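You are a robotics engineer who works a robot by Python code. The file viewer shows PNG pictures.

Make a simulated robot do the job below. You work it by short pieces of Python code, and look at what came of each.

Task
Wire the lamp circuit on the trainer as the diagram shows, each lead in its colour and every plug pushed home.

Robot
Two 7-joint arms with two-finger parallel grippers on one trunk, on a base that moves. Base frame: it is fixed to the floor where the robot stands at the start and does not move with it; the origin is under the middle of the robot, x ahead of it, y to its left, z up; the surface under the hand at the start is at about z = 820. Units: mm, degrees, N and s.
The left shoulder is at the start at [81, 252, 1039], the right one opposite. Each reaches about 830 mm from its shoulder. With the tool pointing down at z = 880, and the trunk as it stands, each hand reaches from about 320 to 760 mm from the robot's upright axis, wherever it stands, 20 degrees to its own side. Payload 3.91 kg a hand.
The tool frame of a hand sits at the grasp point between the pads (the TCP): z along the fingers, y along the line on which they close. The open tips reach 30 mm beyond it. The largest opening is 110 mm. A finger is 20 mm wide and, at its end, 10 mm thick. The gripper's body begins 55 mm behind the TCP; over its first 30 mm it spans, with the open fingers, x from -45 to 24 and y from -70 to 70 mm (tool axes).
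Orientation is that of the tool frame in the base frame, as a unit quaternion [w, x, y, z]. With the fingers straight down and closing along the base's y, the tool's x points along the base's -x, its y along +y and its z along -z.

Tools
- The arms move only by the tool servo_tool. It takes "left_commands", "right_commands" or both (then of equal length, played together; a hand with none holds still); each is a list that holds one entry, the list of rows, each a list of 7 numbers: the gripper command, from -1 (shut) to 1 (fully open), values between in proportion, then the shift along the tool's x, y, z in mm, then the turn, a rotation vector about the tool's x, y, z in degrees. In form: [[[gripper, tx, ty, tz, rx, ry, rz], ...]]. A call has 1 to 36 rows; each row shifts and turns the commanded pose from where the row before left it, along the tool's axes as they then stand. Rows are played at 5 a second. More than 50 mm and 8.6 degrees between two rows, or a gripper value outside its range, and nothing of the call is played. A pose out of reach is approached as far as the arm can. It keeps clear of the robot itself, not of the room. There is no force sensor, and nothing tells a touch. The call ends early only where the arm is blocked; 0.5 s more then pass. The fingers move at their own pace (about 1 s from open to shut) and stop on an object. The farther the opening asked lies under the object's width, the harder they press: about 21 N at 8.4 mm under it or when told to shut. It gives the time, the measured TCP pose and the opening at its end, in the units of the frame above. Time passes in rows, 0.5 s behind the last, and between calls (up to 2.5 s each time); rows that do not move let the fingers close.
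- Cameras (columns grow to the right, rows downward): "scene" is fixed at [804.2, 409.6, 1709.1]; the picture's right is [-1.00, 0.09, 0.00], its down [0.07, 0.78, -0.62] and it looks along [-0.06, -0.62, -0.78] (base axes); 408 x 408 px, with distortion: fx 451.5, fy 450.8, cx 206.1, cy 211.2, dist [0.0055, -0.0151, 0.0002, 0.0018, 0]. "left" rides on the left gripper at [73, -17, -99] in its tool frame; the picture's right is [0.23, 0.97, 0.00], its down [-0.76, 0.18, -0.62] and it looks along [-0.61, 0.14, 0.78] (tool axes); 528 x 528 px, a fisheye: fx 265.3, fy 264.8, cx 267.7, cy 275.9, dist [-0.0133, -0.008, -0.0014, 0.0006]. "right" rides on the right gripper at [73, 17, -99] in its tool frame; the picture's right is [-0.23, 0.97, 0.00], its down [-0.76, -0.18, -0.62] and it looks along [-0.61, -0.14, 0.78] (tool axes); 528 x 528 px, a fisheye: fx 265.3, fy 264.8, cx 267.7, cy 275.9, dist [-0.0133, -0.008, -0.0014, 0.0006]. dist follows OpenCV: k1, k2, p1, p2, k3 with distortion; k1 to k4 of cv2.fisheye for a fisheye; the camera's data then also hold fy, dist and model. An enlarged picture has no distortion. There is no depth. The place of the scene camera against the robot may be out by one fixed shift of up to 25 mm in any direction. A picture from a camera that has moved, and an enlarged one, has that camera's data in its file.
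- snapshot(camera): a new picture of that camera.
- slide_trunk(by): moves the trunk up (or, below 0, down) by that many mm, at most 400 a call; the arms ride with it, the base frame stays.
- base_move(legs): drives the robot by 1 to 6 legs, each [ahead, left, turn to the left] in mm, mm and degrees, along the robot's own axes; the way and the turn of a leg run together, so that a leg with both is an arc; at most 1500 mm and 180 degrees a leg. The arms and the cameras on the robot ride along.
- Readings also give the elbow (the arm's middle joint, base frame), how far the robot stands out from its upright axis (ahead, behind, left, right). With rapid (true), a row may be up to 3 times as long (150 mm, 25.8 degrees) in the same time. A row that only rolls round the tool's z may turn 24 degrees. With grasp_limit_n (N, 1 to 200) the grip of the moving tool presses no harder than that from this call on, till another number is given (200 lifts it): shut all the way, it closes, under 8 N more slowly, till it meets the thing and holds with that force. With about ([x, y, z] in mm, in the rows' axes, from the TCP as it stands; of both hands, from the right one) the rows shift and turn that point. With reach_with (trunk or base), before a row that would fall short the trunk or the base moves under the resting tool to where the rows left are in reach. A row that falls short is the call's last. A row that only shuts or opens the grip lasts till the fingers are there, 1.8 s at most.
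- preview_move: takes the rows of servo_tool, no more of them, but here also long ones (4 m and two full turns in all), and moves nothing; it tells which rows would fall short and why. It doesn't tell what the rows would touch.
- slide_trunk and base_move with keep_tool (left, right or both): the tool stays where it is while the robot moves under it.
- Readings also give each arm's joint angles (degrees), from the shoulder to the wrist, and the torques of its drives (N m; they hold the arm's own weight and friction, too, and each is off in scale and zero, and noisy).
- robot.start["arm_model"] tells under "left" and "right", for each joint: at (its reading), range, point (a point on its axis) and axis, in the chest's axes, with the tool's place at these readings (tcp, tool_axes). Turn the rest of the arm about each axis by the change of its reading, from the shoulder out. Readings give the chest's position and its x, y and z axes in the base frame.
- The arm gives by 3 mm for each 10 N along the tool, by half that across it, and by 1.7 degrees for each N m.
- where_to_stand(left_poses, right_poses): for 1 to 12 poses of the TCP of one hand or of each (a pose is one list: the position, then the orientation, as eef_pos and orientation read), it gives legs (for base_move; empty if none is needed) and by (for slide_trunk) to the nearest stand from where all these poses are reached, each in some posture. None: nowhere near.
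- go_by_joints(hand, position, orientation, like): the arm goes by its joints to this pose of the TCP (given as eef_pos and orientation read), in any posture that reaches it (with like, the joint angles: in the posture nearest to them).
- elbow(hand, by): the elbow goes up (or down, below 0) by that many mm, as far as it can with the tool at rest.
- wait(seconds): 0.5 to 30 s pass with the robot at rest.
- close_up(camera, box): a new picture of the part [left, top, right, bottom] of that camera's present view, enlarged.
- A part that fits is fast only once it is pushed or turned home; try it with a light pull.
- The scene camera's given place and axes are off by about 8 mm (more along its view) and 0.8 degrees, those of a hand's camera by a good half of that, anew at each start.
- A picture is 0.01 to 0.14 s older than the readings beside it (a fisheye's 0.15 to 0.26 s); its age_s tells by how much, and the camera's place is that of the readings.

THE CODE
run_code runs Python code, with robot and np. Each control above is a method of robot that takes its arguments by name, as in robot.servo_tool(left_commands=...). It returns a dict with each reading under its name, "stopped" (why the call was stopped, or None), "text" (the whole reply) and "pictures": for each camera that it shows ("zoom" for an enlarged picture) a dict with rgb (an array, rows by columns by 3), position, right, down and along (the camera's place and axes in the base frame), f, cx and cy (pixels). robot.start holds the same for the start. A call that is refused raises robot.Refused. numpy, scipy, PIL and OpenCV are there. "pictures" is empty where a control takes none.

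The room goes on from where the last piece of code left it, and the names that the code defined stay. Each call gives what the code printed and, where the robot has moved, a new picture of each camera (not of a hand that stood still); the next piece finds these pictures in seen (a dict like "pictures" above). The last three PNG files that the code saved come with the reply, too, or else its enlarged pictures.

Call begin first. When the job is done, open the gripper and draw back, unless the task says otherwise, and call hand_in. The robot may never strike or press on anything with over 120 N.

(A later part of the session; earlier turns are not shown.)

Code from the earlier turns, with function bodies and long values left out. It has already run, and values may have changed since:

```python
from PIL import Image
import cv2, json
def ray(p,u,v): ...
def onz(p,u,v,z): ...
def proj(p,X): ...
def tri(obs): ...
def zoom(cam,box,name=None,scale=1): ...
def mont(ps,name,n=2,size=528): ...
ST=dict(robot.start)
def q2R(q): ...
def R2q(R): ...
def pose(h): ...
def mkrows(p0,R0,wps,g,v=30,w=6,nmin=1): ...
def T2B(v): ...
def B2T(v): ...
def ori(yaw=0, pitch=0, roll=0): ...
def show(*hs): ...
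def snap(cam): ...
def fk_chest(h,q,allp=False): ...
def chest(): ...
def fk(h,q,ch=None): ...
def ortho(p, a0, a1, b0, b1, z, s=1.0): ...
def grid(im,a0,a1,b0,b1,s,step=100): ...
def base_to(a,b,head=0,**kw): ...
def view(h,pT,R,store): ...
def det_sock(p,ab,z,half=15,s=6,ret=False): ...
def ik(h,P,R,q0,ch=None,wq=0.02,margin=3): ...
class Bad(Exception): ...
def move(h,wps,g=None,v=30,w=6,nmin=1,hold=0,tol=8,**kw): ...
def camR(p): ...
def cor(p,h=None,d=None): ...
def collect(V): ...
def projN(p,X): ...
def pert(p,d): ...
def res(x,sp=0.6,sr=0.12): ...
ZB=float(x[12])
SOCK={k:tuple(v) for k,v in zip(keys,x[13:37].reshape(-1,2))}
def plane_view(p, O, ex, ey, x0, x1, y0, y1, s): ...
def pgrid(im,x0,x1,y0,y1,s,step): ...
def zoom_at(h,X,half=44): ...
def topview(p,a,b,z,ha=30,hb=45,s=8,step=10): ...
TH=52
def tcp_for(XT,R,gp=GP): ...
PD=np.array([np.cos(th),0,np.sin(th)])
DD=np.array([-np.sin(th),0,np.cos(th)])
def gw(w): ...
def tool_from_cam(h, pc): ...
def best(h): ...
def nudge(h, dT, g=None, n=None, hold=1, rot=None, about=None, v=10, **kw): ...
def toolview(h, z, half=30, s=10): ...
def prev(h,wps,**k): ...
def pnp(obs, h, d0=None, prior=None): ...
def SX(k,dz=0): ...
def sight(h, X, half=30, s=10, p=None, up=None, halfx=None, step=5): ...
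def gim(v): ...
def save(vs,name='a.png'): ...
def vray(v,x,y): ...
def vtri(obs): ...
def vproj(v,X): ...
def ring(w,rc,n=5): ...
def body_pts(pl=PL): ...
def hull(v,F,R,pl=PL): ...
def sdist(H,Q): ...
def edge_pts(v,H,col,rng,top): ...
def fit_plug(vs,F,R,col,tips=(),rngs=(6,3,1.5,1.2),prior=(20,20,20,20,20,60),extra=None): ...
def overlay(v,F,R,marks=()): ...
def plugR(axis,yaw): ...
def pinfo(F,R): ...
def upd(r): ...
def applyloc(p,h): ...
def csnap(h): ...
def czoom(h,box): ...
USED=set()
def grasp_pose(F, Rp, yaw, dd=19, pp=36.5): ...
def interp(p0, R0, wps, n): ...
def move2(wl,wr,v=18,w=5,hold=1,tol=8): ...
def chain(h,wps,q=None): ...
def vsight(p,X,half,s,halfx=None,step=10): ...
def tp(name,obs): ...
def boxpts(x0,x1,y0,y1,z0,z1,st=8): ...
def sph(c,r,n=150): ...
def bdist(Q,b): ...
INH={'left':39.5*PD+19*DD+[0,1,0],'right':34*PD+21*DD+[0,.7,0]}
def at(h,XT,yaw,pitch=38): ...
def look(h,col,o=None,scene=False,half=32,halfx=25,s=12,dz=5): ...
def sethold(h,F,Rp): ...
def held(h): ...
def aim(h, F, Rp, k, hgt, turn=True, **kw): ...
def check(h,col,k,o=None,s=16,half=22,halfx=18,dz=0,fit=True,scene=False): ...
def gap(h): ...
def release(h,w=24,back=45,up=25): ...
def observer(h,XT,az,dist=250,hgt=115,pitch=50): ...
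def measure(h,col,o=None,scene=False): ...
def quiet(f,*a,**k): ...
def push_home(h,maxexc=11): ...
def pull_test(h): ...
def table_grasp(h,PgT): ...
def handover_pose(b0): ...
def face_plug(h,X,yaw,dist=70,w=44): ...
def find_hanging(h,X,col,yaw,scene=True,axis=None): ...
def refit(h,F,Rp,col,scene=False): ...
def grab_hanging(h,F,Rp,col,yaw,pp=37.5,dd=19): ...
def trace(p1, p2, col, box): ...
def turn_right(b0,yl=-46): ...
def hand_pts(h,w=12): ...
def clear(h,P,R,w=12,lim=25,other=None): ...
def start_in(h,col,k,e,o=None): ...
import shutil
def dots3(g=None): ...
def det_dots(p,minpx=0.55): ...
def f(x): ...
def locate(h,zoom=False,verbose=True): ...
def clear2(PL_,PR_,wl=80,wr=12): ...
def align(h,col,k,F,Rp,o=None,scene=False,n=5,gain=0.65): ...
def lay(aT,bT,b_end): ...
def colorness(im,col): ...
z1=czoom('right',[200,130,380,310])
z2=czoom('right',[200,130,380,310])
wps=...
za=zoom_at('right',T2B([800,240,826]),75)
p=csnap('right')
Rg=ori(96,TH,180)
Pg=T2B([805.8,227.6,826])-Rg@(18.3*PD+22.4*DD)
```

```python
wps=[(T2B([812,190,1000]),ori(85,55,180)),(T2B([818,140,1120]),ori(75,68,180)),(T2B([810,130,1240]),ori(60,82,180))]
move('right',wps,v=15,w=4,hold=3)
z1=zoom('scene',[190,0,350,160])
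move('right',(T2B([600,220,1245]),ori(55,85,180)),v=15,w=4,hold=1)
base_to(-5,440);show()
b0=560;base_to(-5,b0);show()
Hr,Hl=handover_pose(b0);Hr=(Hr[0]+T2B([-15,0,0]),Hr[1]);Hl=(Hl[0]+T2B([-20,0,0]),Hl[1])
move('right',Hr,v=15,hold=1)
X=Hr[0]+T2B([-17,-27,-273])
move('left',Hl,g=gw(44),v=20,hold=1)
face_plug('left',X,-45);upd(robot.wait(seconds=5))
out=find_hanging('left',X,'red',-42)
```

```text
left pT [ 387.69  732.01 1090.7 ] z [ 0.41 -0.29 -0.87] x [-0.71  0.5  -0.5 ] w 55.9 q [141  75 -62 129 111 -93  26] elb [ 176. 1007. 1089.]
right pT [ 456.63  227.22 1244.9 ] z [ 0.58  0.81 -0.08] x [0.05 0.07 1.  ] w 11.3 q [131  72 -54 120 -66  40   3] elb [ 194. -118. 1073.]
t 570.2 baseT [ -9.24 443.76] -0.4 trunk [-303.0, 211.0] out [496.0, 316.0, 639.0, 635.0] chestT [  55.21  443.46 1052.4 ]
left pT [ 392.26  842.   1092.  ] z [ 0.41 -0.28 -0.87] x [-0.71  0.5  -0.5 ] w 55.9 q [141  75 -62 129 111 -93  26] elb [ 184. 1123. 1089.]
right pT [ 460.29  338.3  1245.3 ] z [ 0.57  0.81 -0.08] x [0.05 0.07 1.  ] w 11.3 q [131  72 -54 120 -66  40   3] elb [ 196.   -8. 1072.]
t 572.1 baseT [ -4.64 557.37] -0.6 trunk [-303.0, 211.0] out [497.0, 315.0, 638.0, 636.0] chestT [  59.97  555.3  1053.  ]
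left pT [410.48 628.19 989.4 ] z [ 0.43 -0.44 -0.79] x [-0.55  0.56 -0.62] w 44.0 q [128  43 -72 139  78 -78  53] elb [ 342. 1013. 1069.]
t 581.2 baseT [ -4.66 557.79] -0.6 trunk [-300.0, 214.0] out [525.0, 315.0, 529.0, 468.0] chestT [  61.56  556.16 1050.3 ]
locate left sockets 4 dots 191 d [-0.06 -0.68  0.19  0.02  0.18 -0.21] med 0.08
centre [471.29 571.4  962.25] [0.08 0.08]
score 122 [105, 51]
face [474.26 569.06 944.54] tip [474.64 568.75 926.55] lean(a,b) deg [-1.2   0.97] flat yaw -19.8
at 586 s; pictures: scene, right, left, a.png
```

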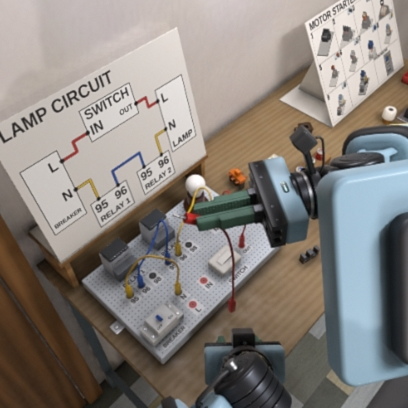

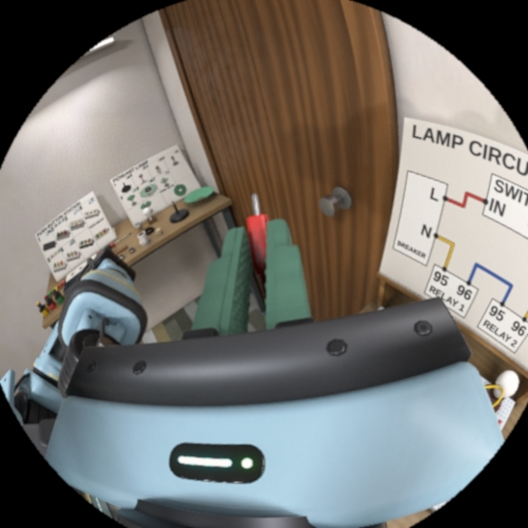

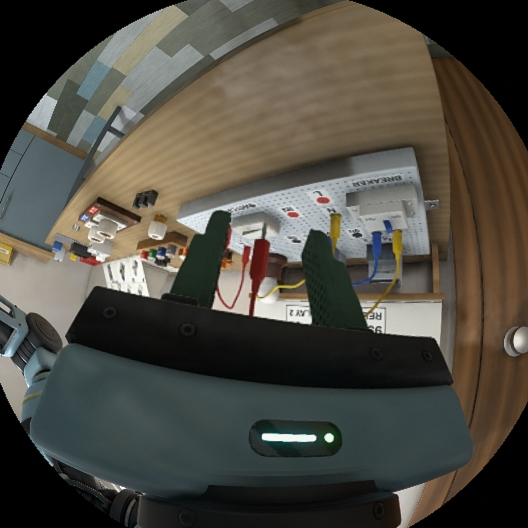

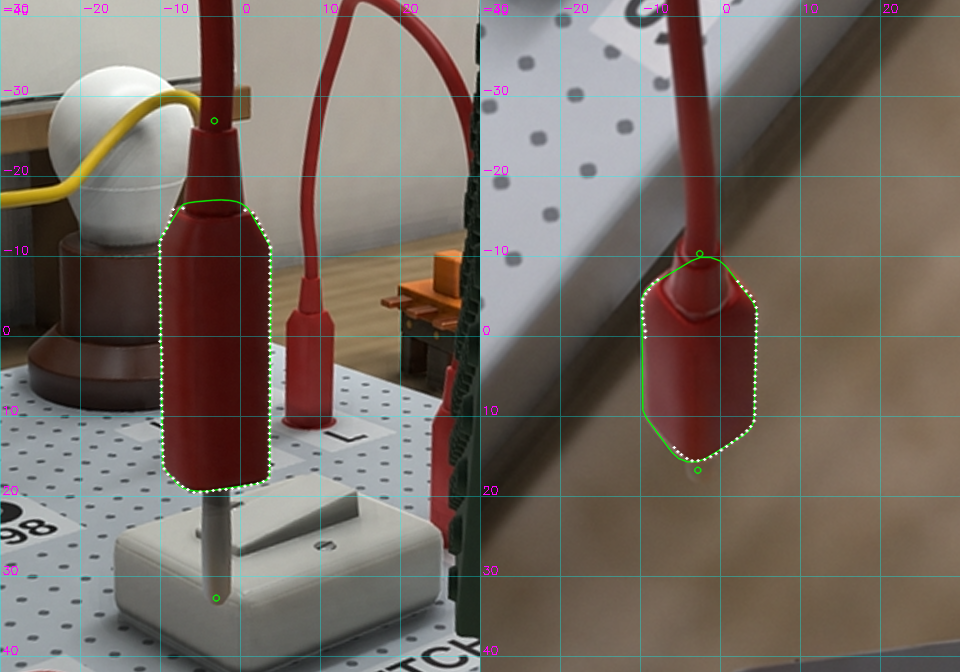

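```python
F,Rp=out
Rp=plugR(np.array([0,0,1.])*0.5+Rp[:,2]*0.5,-20)
Pg,Rg,c=grasp_pose(F,Rp,-20,19,37.5);chain('left',[(Pg-45*c,Rg),(Pg,Rg)])
move('left',(Pg-45*c,Rg),v=12,w=4,hold=1)
grab_hanging('left',F,Rp,'red',-20)
assert 10<ST['left_gripper_width']<12.8
def turn_right(b0,yl=-46,da=0):
    wl=[(T2B([505+da,b0+45,980]),ori(yl,38)),(T2B([535+da,b0+58,980]),ori(yl,38))]
    wr=[(T2B([495+da,b0-5,1155]),ori(58,65,180)),(T2B([505+da,b0-37,1080]),ori(60,40,180))]
    move2(wl,wr,hold=1)
    move('right',[(T2B([505+da,b0-32,1077]),ori(58,40,90)),(T2B([510+da,b0-32,1070]),ori(50,38,0))],w=8,hold=2);show()
turn_right(b0,-42,-35)
zoom('scene',[150,190,310,350],'b.png',1.5)
INH['right']=35.5*PD+20.5*DD;INH['left']=37*PD+18*DD+[0,.8,0]
for yr in (0,8,15):
    B=at('right',[*SOCK['IN'],ZB],yr);A=at('left',[545,655,ZB+80],-35);print(yr,clear('right',*B,w=20,other=A,lim=30),clear('left',*A));chain('right',[B])
chain('left',[A])
for yl in (0,-10,-20):
    A=at('left',[*SOCK['L'],ZB],yl);print(yl,clear('left',*A,w=20,lim=30));chain('left',[A])
```

```text
left [132  26 -78 136  68 -95  88] 0.0 0.0
left [131  25 -79 127  66 -92  82] 0.0 0.0
fit: pts [103] med [0.09]
face [475.16 569.19 943.99] tip [475.32 569.07 925.99] lean(a,b) deg [-0.53  0.4 ] flat yaw -16.3
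in tool p,d,y 37.0 44.6 0.4
fit: pts [100] med [0.07]
face [476.2  569.3  943.51] tip [476.37 569.21 925.51] lean(a,b) deg [-0.55  0.27] flat yaw -14.0
in tool p,d,y 37.5 21.0 2.0
fit: pts [102] med [0.07]
face [476.16 569.27 943.49] tip [476.35 569.18 925.5 ] lean(a,b) deg [-0.61  0.28] flat yaw -15.6
in tool p,d,y 38.5 18.6 1.0
width 10.9
left pT [456.69 574.61 982.5 ] z [ 0.59 -0.22 -0.78] x [-0.74  0.26 -0.62] w 10.9 q [133  25 -79 127  67 -91  82] elb [ 394.  917. 1089.]
t 593.3 baseT [ -4.66 557.79] -0.6 trunk [-296.0, 219.0] out [525.0, 316.0, 429.0, 468.0] chestT [  61.77  556.25 1045.8 ]
left pT [500.3  620.65 981.6 ] z [ 0.46 -0.41 -0.79] x [-0.58  0.53 -0.62] w 10.9 q [129  39 -76 122  76 -74  44] elb [ 358.  996. 1061.]
right pT [ 475.17  528.63 1068.1 ] z [ 0.39  0.47 -0.79] x [-0.51 -0.6  -0.62] w 11.3 q [ 140   32  -74  114  -89   75 -143] elb [ 360.  153. 1120.]
t 601.2 baseT [ -4.66 557.79] -0.6 trunk [-291.0, 223.0] out [533.0, 317.0, 510.0, 473.0] chestT [  62.38  556.77 1040.  ]
0 ['fing-board 5', 'fing-switch 5', 'fing-plug_N 30', 'other hand 22'] []
right [ 126   20  -90  106 -127   87  -93] 0.0 0.0
8 ['fing-board 5', 'fing-switch 2', 'fing-plug_N 30', 'other hand 40'] []
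right [ 125   23  -89  108 -126   82 -101] 0.0 0.0
15 ['fing-board 5', 'fing-switch 0', 'other hand 55'] []
right [ 124   26  -88  109 -125   78 -109] 0.0 0.0
left [127  44 -77 120  74 -74  44] 0.0 0.0
0 ['fing-board 6', 'fing-breaker 10', 'fing-plug_N 26']
left [122  19 -87 109  51 -93  89] 0.0 0.0
-10 ['fing-board 6', 'fing-breaker 7', 'fing-yarch 28', 'fing-plug_N 24']
left [122  23 -86 111  52 -87  79] 0.0 0.0
-20 ['fing-board 6', 'fing-breaker 3', 'fing-yarch 25', 'fing-plug_N 21', 'fing-tail_N 29']
left [121  26 -85 113  54 -80  69] 0.0 0.0
at 601 s; pictures: scene, right, left, a.png, b.png
```

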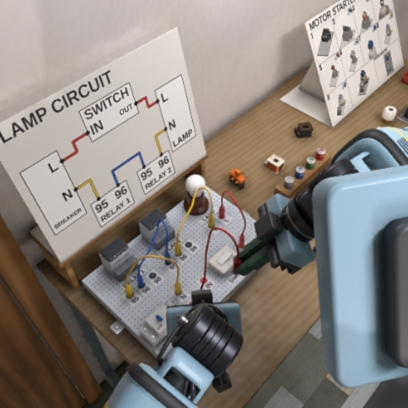

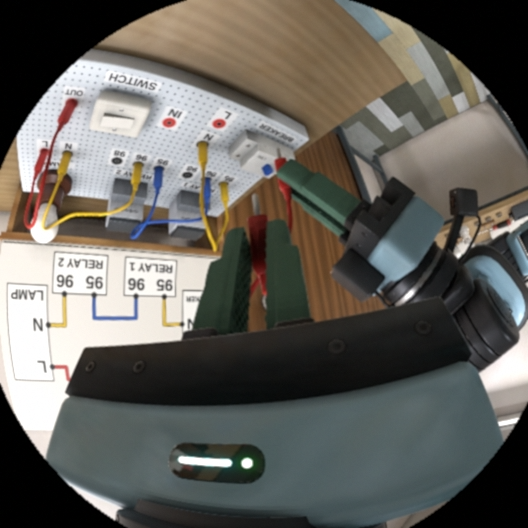

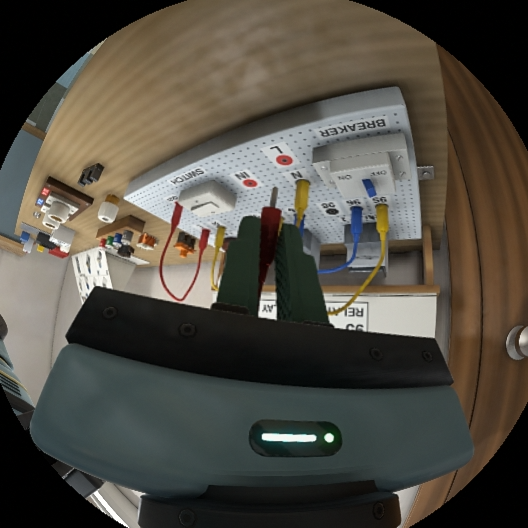

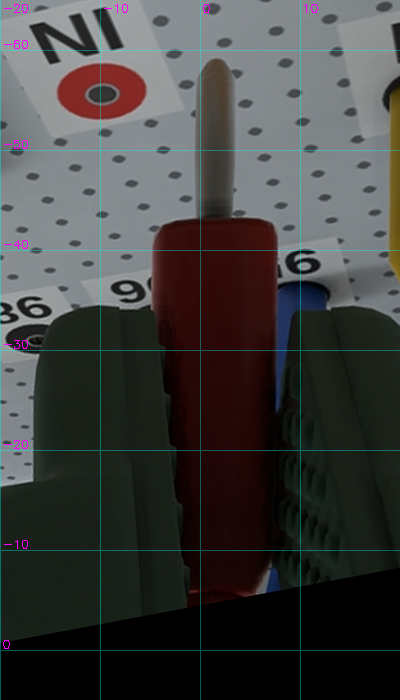

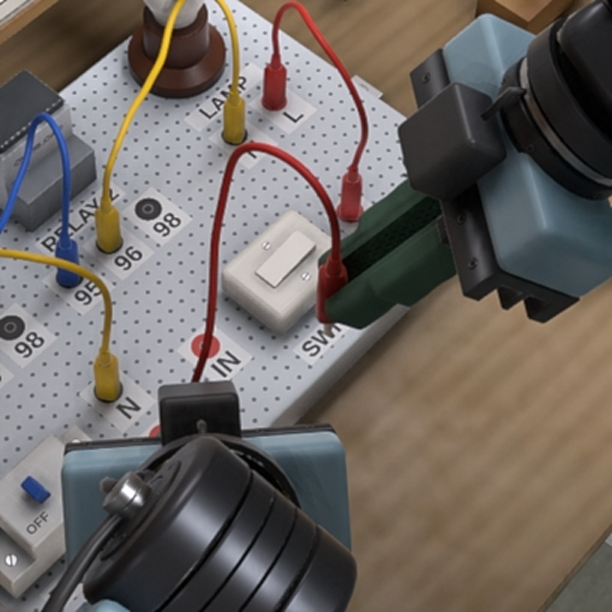

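```python
A1=at('left',[520,650,ZB+105],-48);B1=at('right',[535,515,ZB+135],22)
A2=at('left',[548,660,ZB+78],-48);B2=at('right',[*SOCK['IN'],ZB+48],0);Bf=at('right',[*SOCK['IN'],ZB],0)
print(clear2(A1,B1,12),clear2(A2,B2,12),clear2(A2,Bf,12,20),clear('left',*A2),clear('right',*B2))
move2([A1,A2],[B1,B2],v=14,w=4,hold=2);show()
F,Rp,vs=measure('right','red')
```

```text
64 46 41 [] []
left pT [535.49 672.13 963.1 ] z [ 0.41 -0.46 -0.79] x [-0.53  0.58 -0.62] w 10.9 q [122  47 -75 117  81 -68  24] elb [ 331. 1032. 1044.]
right pT [569.97 520.78 933.  ] z [ 0.61 -0.   -0.79] x [-0.79  0.   -0.61] w 11.3 q [ 133   19  -93  105 -119   85  -93] elb [ 399.  218. 1090.]
t 604.9 baseT [ -4.66 557.79] -0.6 trunk [-298.0, 216.0] out [601.0, 316.0, 547.0, 390.0] chestT [  60.98  556.42 1051.5 ]
locate right sockets 3 dots 399 d [ 0.84 -0.21  1.31 -0.03  0.24  0.23] med 0.49
locate left sockets 3 dots 180 d [ 1.15 -0.83 -1.    0.01  0.08 -0.15] med 0.24
fit: pts [48, 48] med [0.05, 0.07]
face [591.58 522.73 896.69] tip [591.55 523.02 878.69] lean(a,b) deg [ 0.11 -0.91] flat yaw -0.4
in hand p,d,y 35.261380032641156 20.46315508818944 0.7049168913623466 axis d,y deg -0.2868704518200249 -0.969080912749546
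at 605 s; pictures: scene, right, left, a.png
```

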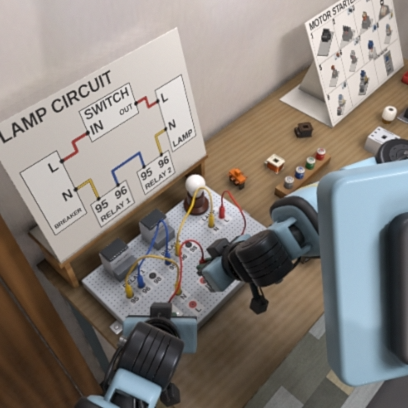

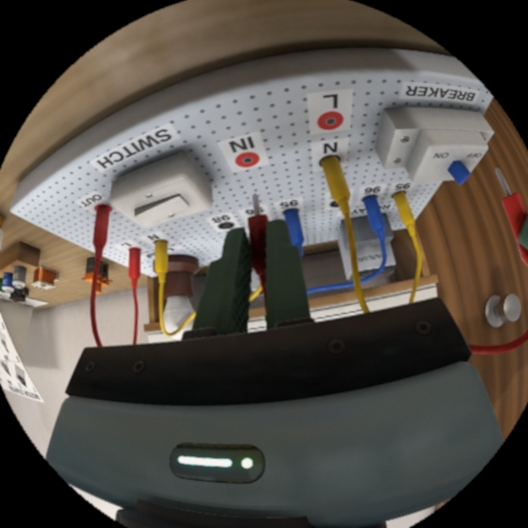

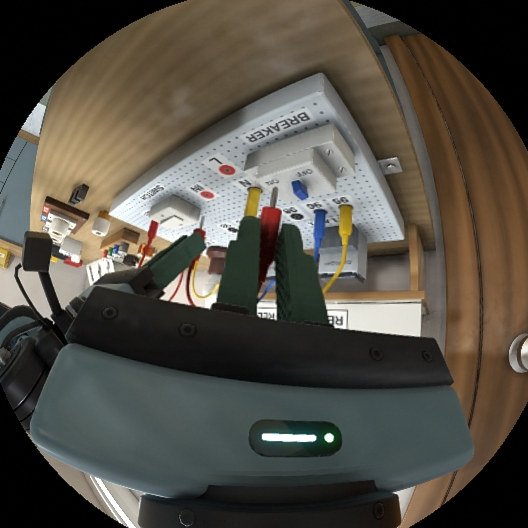

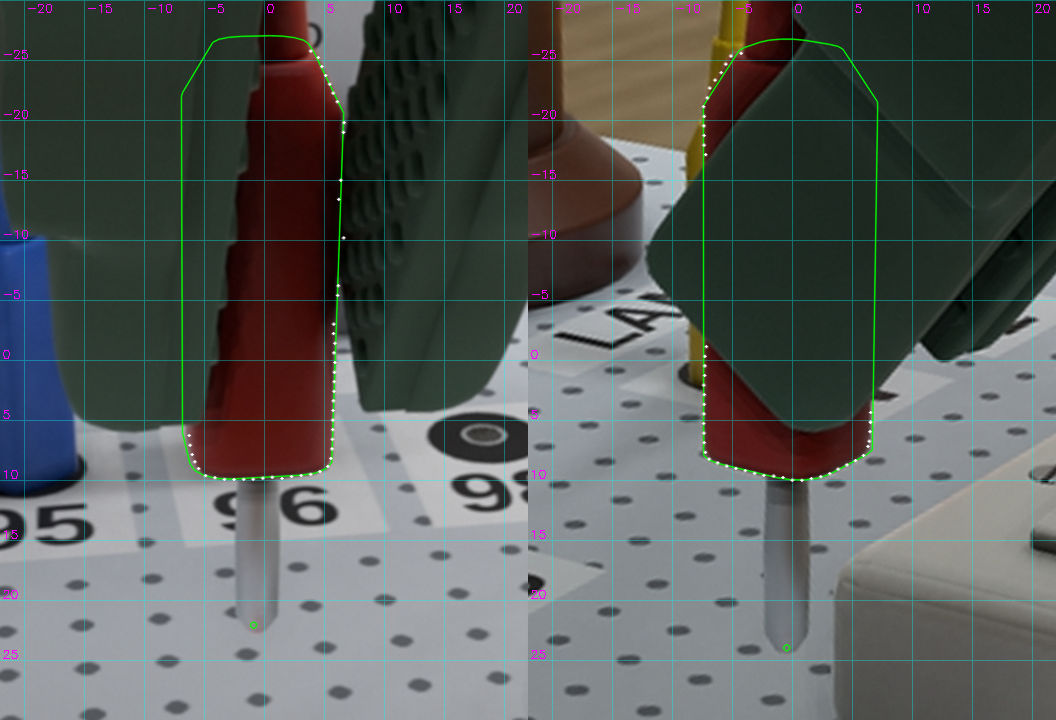

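```python
F,Rp=fit_plug(vs,F,Rp,'red',tips=[(vs[0],-0.55,21.8),(vs[1],-0.5,23.6)]*3,rngs=(1.2,1.0),prior=(5,5,5,1.5,4,3));pinfo(F,Rp);sethold('right',F,Rp)
F,Rp,vs,e=align('right','red','IN',F,Rp);shutil.copy('a.png','b.png')
ok=np.hypot(*e[:2])<0.9 and e[2]<4.6 and start_in('right','red','IN',e);print(ok)
```

```text
fit: pts [49, 48] med [0.05, 0.08]
face [591.62 522.65 896.61] tip [591.56 522.94 878.62] lean(a,b) deg [ 0.2  -0.91] flat yaw -2.0
in hand p,d,y 35.33644851250035 20.502403897108106 0.6203660887058712 axis d,y deg -0.18831687427835242 -0.9704441499816362
aim [ -1.53  -1.92 -21.71] [-0.91 -0.2   0.  ]
0 two views [-0.95 -0.56  7.61] own [-0.67 -0.45  7.41] lean [-0.17  0.11] [-0.31  0.49] [37, 33]
1 two views [-0.7  -0.88  2.54] own [-0.52 -0.62  2.42] lean [-0.18  0.1 ] [-0.32  0.7 ] [36, 31]
2 two views [-0.8  -0.85  1.61] own [-0.66 -0.59  1.54] lean [-0.17  0.09] [-0.2   0.68] [37, 31]
3 two views [-0.12  0.07  2.52] own [0.02 0.29 2.42] lean [-0.16  0.08] [-0.26  0.6 ] [37, 31]
tip - socket [ 0.03  0.21 -4.71] gap 13.67
True
at 610 s; pictures: scene, right, b.png, a.png
```

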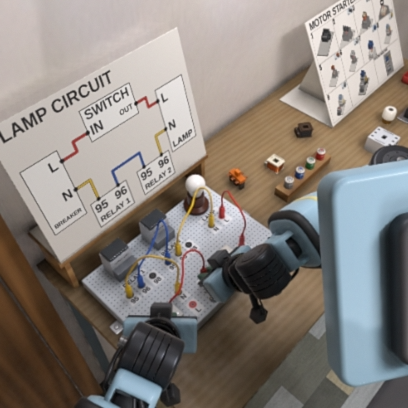

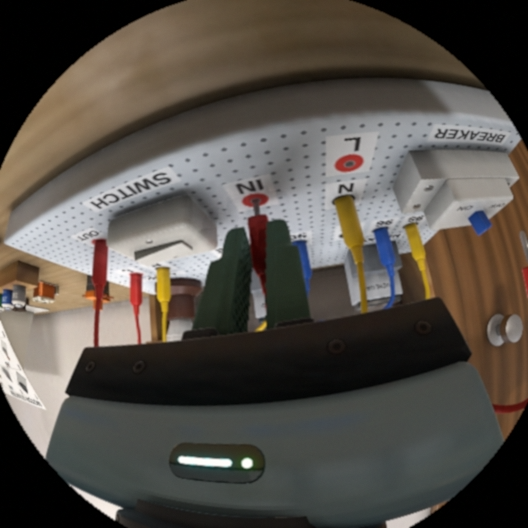

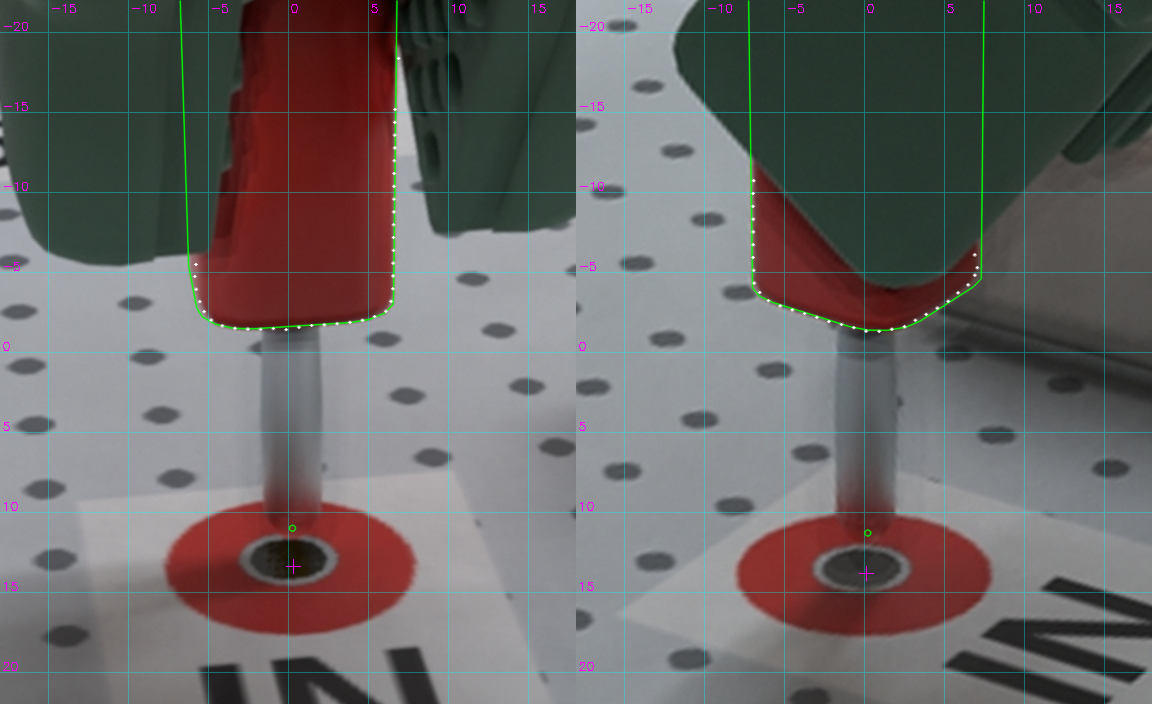

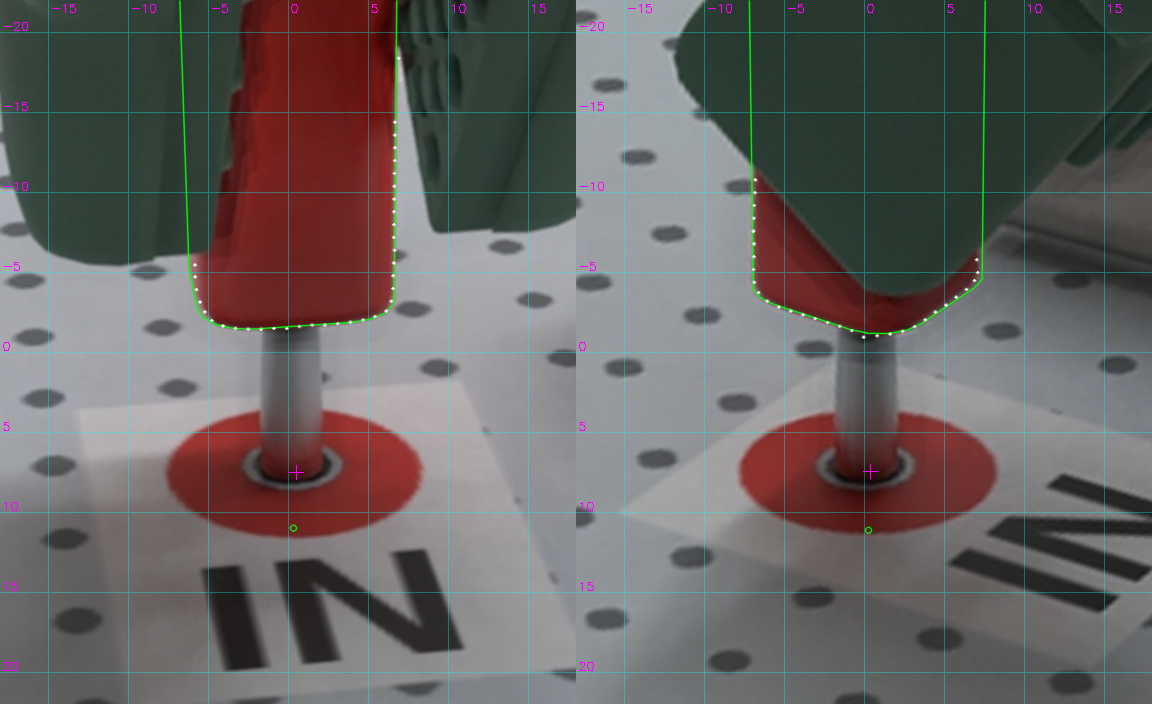

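```python
push_home('right');F,Rp,vs=check('right','red','IN',fit=False)
```

```text
down 9.7 gap 5.93 give 1.9 dT1 -3.1 w 11.3
down 16.7 gap 0.91 give 3.9 dT1 -5.0 w 11.3
down 19.2 gap 0.30 give 5.8 dT1 -5.4 w 11.3
down 20.2 gap 0.30 dT1 -6.3
locate right sockets 1 dots 158 d [ 1.25 -1.79 -0.8  -0.07  0.26  0.11] med 0.48
locate left sockets 2 dots 162 d [ 0.32 -0.93  0.02  0.02  0.07 -0.25] med 0.25
by own camera: face [590.   521.48 850.7 ] tip [590.33 521.53 832.71] lean(a,b) deg [-1.06 -0.17] flat yaw -2.0
tip - socket [  0.31   0.51 -18.2 ]  face over board 0.3
at 615 s; pictures: scene, right, a.png
```

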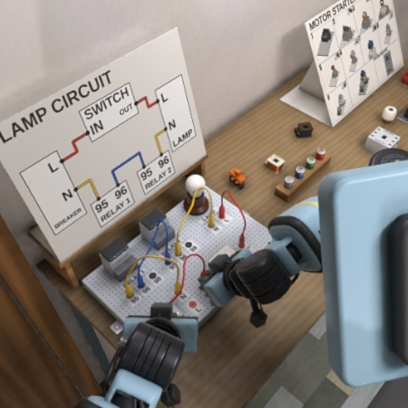

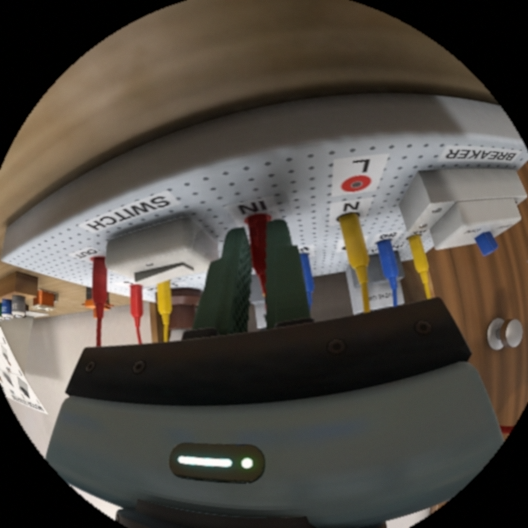

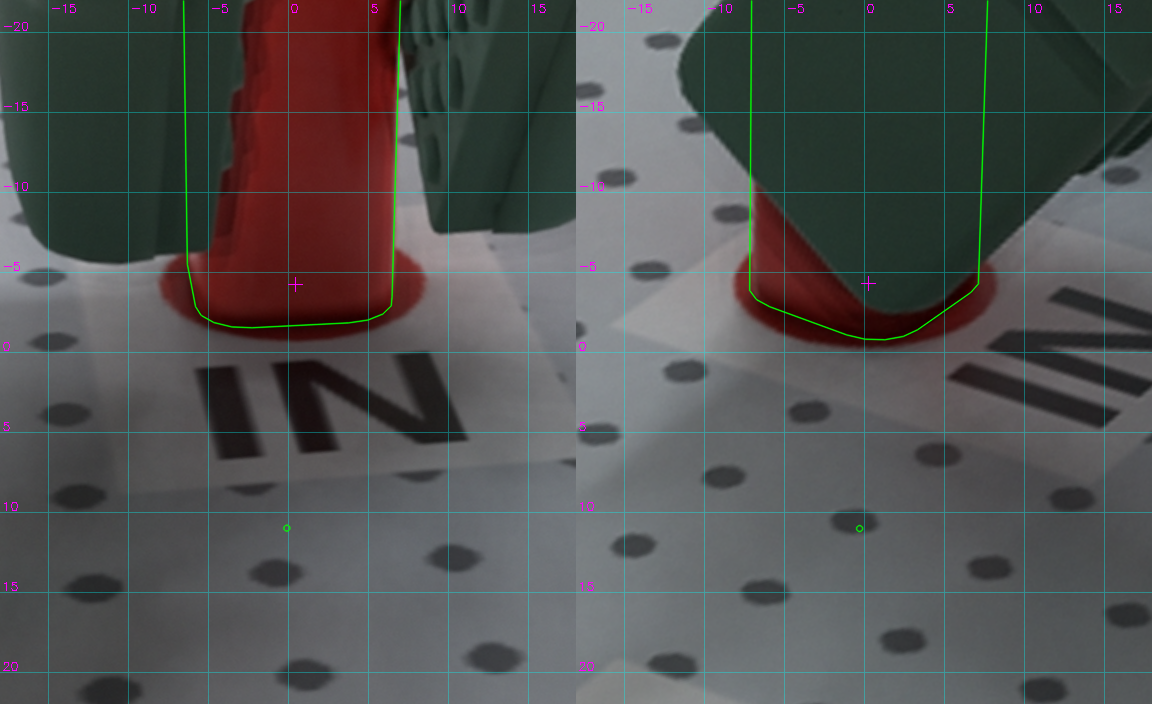

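```python
assert pull_test('right')
release('right',w=19,back=60,up=30);USED.add('IN')
Ob=observer('right',[*SOCK['L'],ZB],50,300,135,48);Af=at('left',[*SOCK['L'],ZB],-6);A2=at('left',[*SOCK['L'],ZB+52],-6);A1=at('left',[530,610,ZB+80],-22)
print(B2T(Ob[0]),clear('right',*Ob,w=56,lim=40),clear2(A2,Ob,12,56),clear2(Af,Ob,20,56),clear('left',*Af,w=20,lim=30));chain('right',[Ob]);chain('left',[A1,A2,Af])
move('right',[(T2B([480,490,950]),ori(15,42)),Ob],v=14,w=5);nudge('right',[0,0,0],g=gw(56),hold=1)
move('left',[A1,A2],v=10,w=4,hold=2);show()
F,Rp,vs=measure('left','red')
```

```text
unloaded dT1 -1.0 gap 0.26
pull 1.2 dT1 2.0 gap 0.27
pull 2.4 dT1 3.1 gap 0.26
[466.95 430.45 973.56] [] 47 40 ['fing-board 6', 'fing-breaker 8', 'fing-yarch 29', 'fing-plug_IN 29', 'fing-plug_N 25']
right [ 129   58  -84  134 -103   53 -148] 0.0 0.0
left [126  33 -78 122  64 -85  67] 0.0 0.0
left [125  21 -83 110  56 -92  81] 0.0 0.0
left [120  21 -87 110  50 -89  83] 0.0 0.0
left pT [547.52 580.29 941.2 ] z [ 0.61 -0.07 -0.79] x [-0.79  0.08 -0.61] w 11.1 q [127  21 -84 110  58 -90  82] elb [ 401.  897. 1059.]
right pT [466.71 433.3  971.9 ] z [ 0.48  0.57 -0.67] x [-0.43 -0.51 -0.74] w 56.0 q [ 133   58  -88  134 -104   52 -146] elb [ 268.   36. 1072.]
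t 629.3 baseT [ -4.74 557.86] -0.6 trunk [-298.0, 216.0] out [580.0, 316.0, 403.0, 583.0] chestT [  59.88  555.79 1048.2 ]
locate left sockets 2 dots 299 d [ 0.86 -0.75  0.6  -0.06  0.11 -0.19] med 0.5
locate right sockets 2 dots 253 d [ 0.88 -0.71  0.32 -0.16  0.09  0.06] med 0.27
fit: pts [47, 46] med [0.07, 0.1]
face [569.29 578.49 901.77] tip [569.29 578.81 883.77] lean(a,b) deg [ 0.   -1.03] flat yaw -2.0
in hand p,d,y 37.880070528093796 18.681697554704524 1.2161028572167976 axis d,y deg -0.149081483159736 -1.2459903973244613
at 629 s; pictures: scene, right, left, a.png
```

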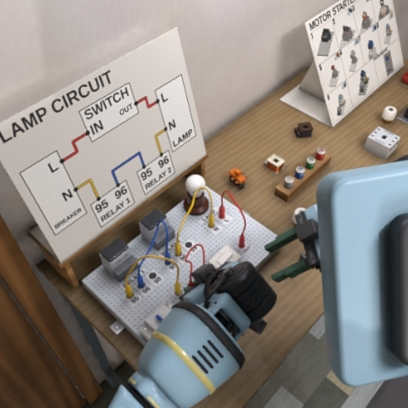

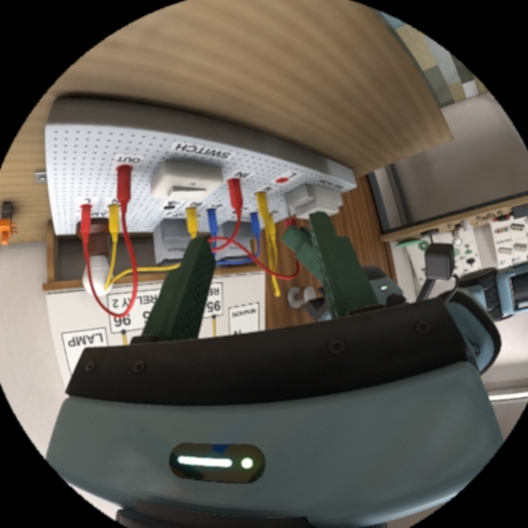

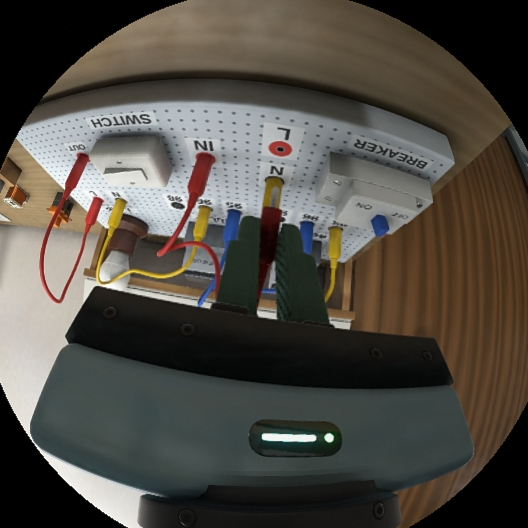

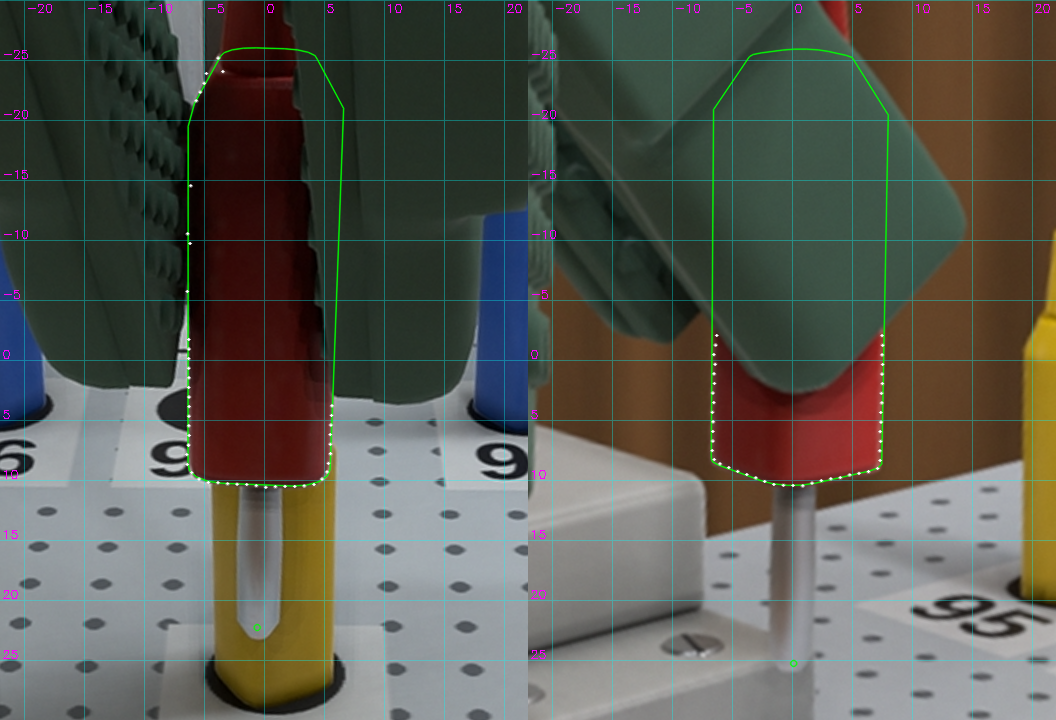

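```python
F,Rp=fit_plug(vs,F,Rp,'red',tips=[(vs[0],-0.4,22.2),(vs[1],0.0,24.9)]*3,rngs=(1.2,1.0),prior=(5,5,5,1.5,4,3));pinfo(F,Rp);sethold('left',F,Rp)
F,Rp,vs,e=align('left','red','L',F,Rp);shutil.copy('a.png','b.png')
ok=np.hypot(*e[:2])<0.9 and e[2]<4.6 and start_in('left','red','L',e);print(ok)
```

```text
fit: pts [45, 46] med [0.06, 0.11]
face [569.17 578.4  901.74] tip [568.93 578.63 883.74] lean(a,b) deg [ 0.77 -0.72] flat yaw -2.5
in hand p,d,y 37.912718749397634 18.569406576248657 1.119710515091608 axis d,y deg 0.5744967800070699 -0.8553481451320737
aim [ -1.    -1.26 -26.83] [-0.72 -0.77  0.  ]
0 two views [ 0.36 -0.22  5.  ] own [ 0.86 -0.23  4.33] lean [0.21 0.08] [0.47 0.08] [38, 43]
1 two views [ 0.57 -0.1   2.9 ] own [ 0.69 -0.15  2.88] lean [0.18 0.05] [-0.03 -0.09] [40, 42]
2 two views [-0.23 -0.54  2.83] own [-0.   -0.71  2.79] lean [0.16 0.08] [ 0.04 -0.26] [39, 42]
3 two views [ 0.5  -0.03  2.76] own [ 0.72 -0.09  2.74] lean [0.19 0.09] [ 0.01 -0.11] [40, 42]
4 two views [0.57 0.   2.69] own [ 0.69 -0.02  2.7 ] lean [0.2  0.08] [-0.05 -0.02] [39, 42]
tip - socket [ 0.16  0.29 -4.83] gap 13.71
True
at 635 s; pictures: scene, left, b.png, a.png
```

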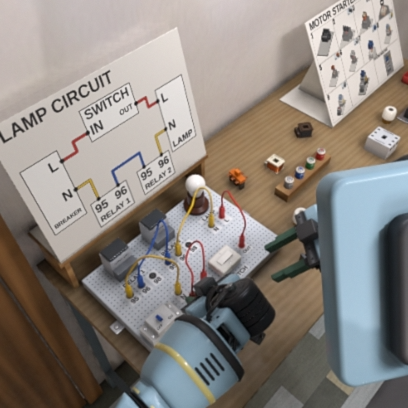

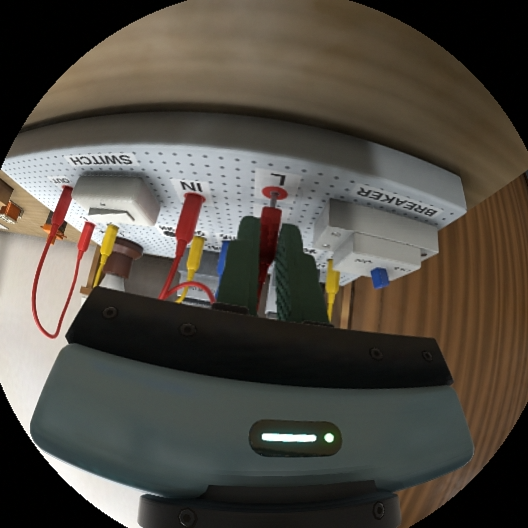

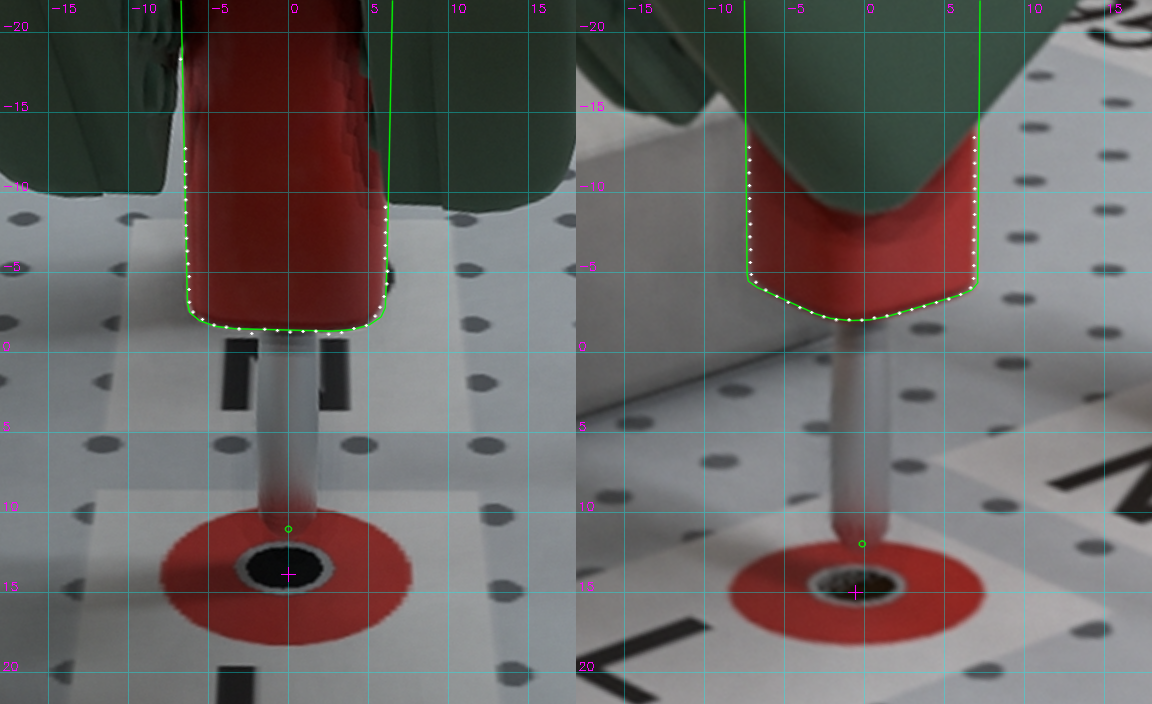

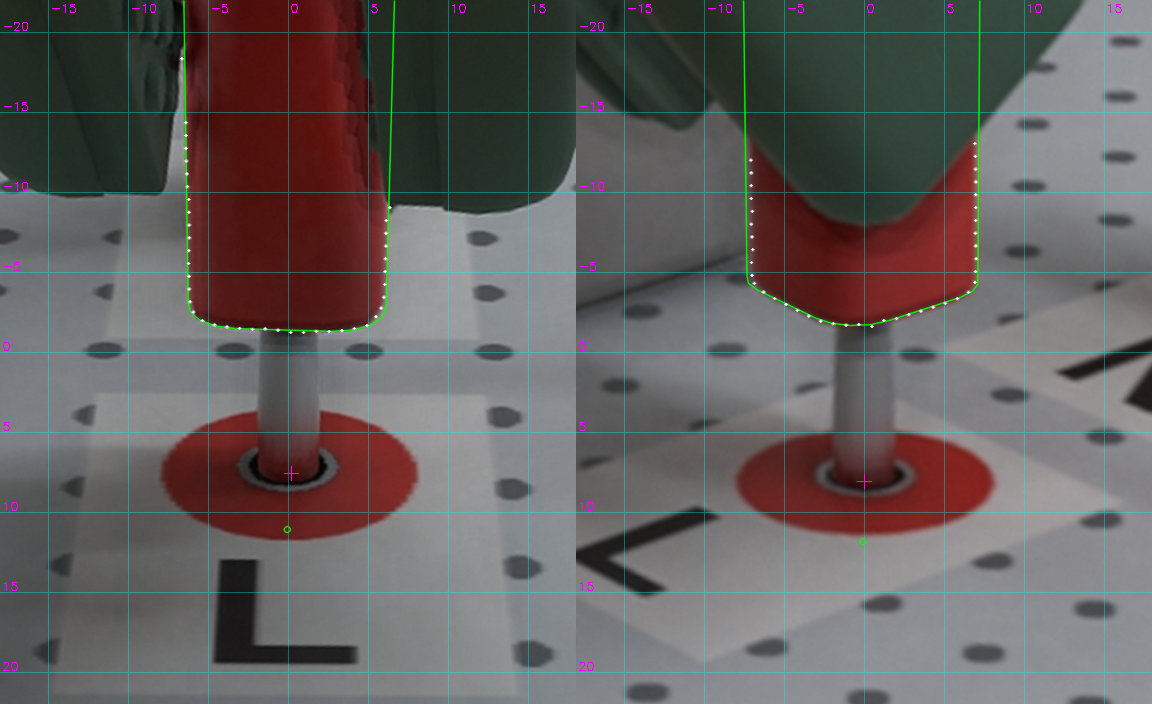

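```python
push_home('left');F,Rp,vs=check('left','red','L',fit=False)
```

```text
down 9.7 gap 6.53 give 2.5 dT1 -0.4 w 11.1
down 16.7 gap 1.00 give 4.0 dT1 -3.3 w 11.1
down 19.2 gap 0.01 give 5.5 dT1 -5.7 w 11.1
down 20.2 gap 0.21 dT1 -6.5
locate left sockets 0 dots 144 d [ 2.08 -1.   -0.73 -0.17  0.19 -0.19] med 0.65
locate right sockets 1 dots 246 d [ 1.19 -0.21  0.45 -0.19  0.09  0.09] med 0.22
by own camera: face [567.96 577.49 850.62] tip [568.3  577.45 832.62] lean(a,b) deg [-1.06  0.15] flat yaw -2.4
tip - socket [  0.39   0.07 -18.29]  face over board 0.21
at 640 s; pictures: scene, left, a.png
```

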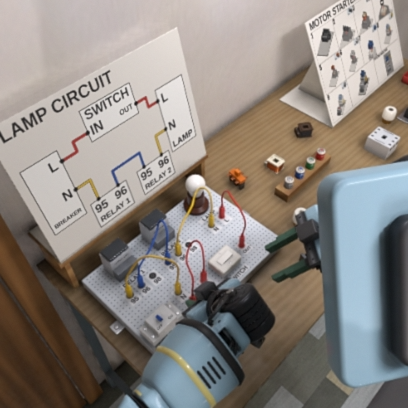

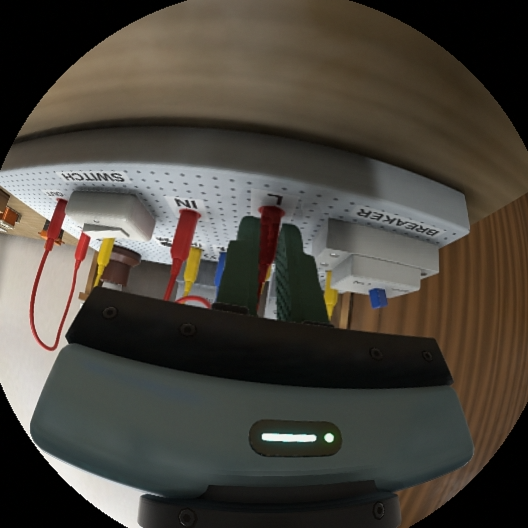

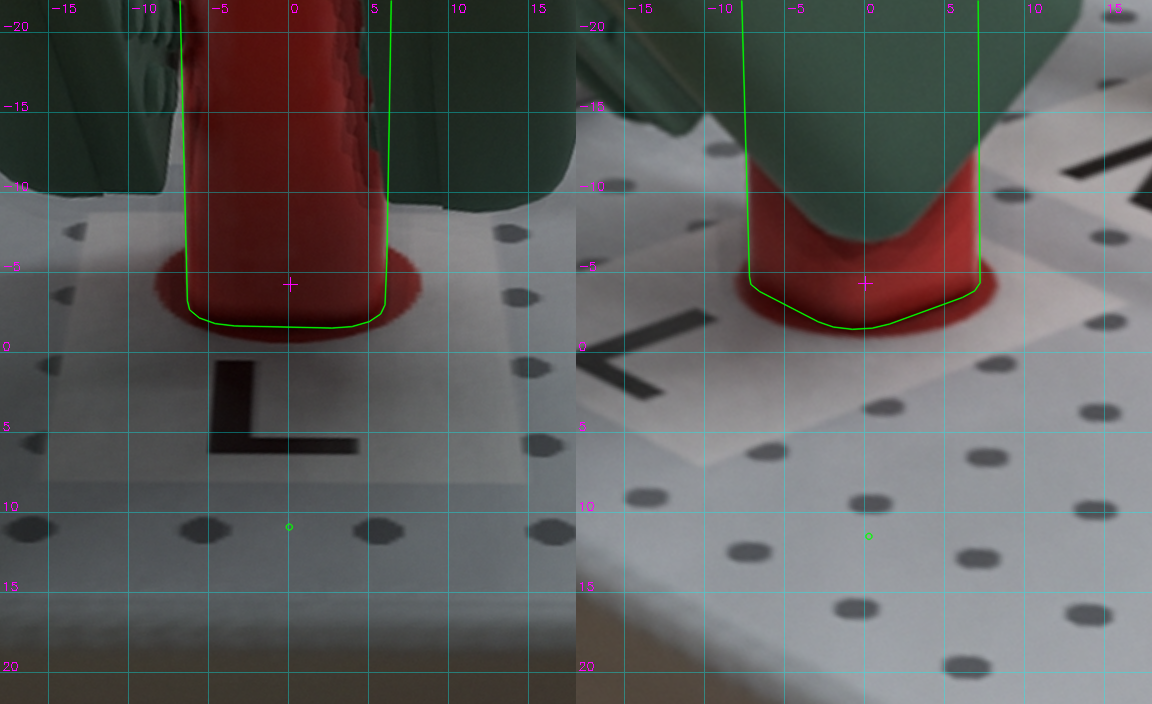

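```python
assert pull_test('left')
release('left',w=20,back=60,up=30);USED.add('L')
move2([(T2B([450,640,975]),ori(-15,42))],[(T2B([440,400,975]),ori(10,42))],v=15,hold=2)
upd(robot.wait(seconds=2));locate('left',True);locate('right',True)
COL={'L':'red','IN':'red','OUT':'red','LL':'red','N':'yellow','R1_95':'yellow','R2_96':'yellow','LN':'yellow','R1_96':'blue','R2_95':'blue'}
tiles=[]
for k,h in (('R1_95','left'),('R1_96','left'),('R2_95','right'),('R2_96','right'),('LN','right'),('LL','right'),('N','left'),('L','left'),('IN','left'),('OUT','right')):
    v=sight(h,SX(k,14),30,8,halfx=18,step=0);im=v['im'].copy()
    q=(vproj(v,SX(k,45.3))+[v['hx'],v['hy']])*v['s'];cv2.line(im,(int(q[0])-50,int(q[1])),(int(q[0])+50,int(q[1])),(0,255,0),1)
    cv2.putText(im,k,(4,470),0,0.8,(255,0,255),2);tiles.append(im)
Image.fromarray(np.vstack([np.hstack(tiles[:5]),np.hstack(tiles[5:])])).save('a.png')
```

```text
unloaded dT1 -0.4 gap 0.19
pull 1.2 dT1 2.6 gap 0.21
pull 2.4 dT1 3.1 gap 0.21
locate left sockets 1 dots 162 d [ 1.62 -0.66  0.45 -0.07  0.15 -0.23] med 0.06
locate right sockets 2 dots 134 d [ 0.03 -0.95  0.76 -0.07  0.18  0.13] med 0.1
at 652 s; pictures: scene, right, left, a.png
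```

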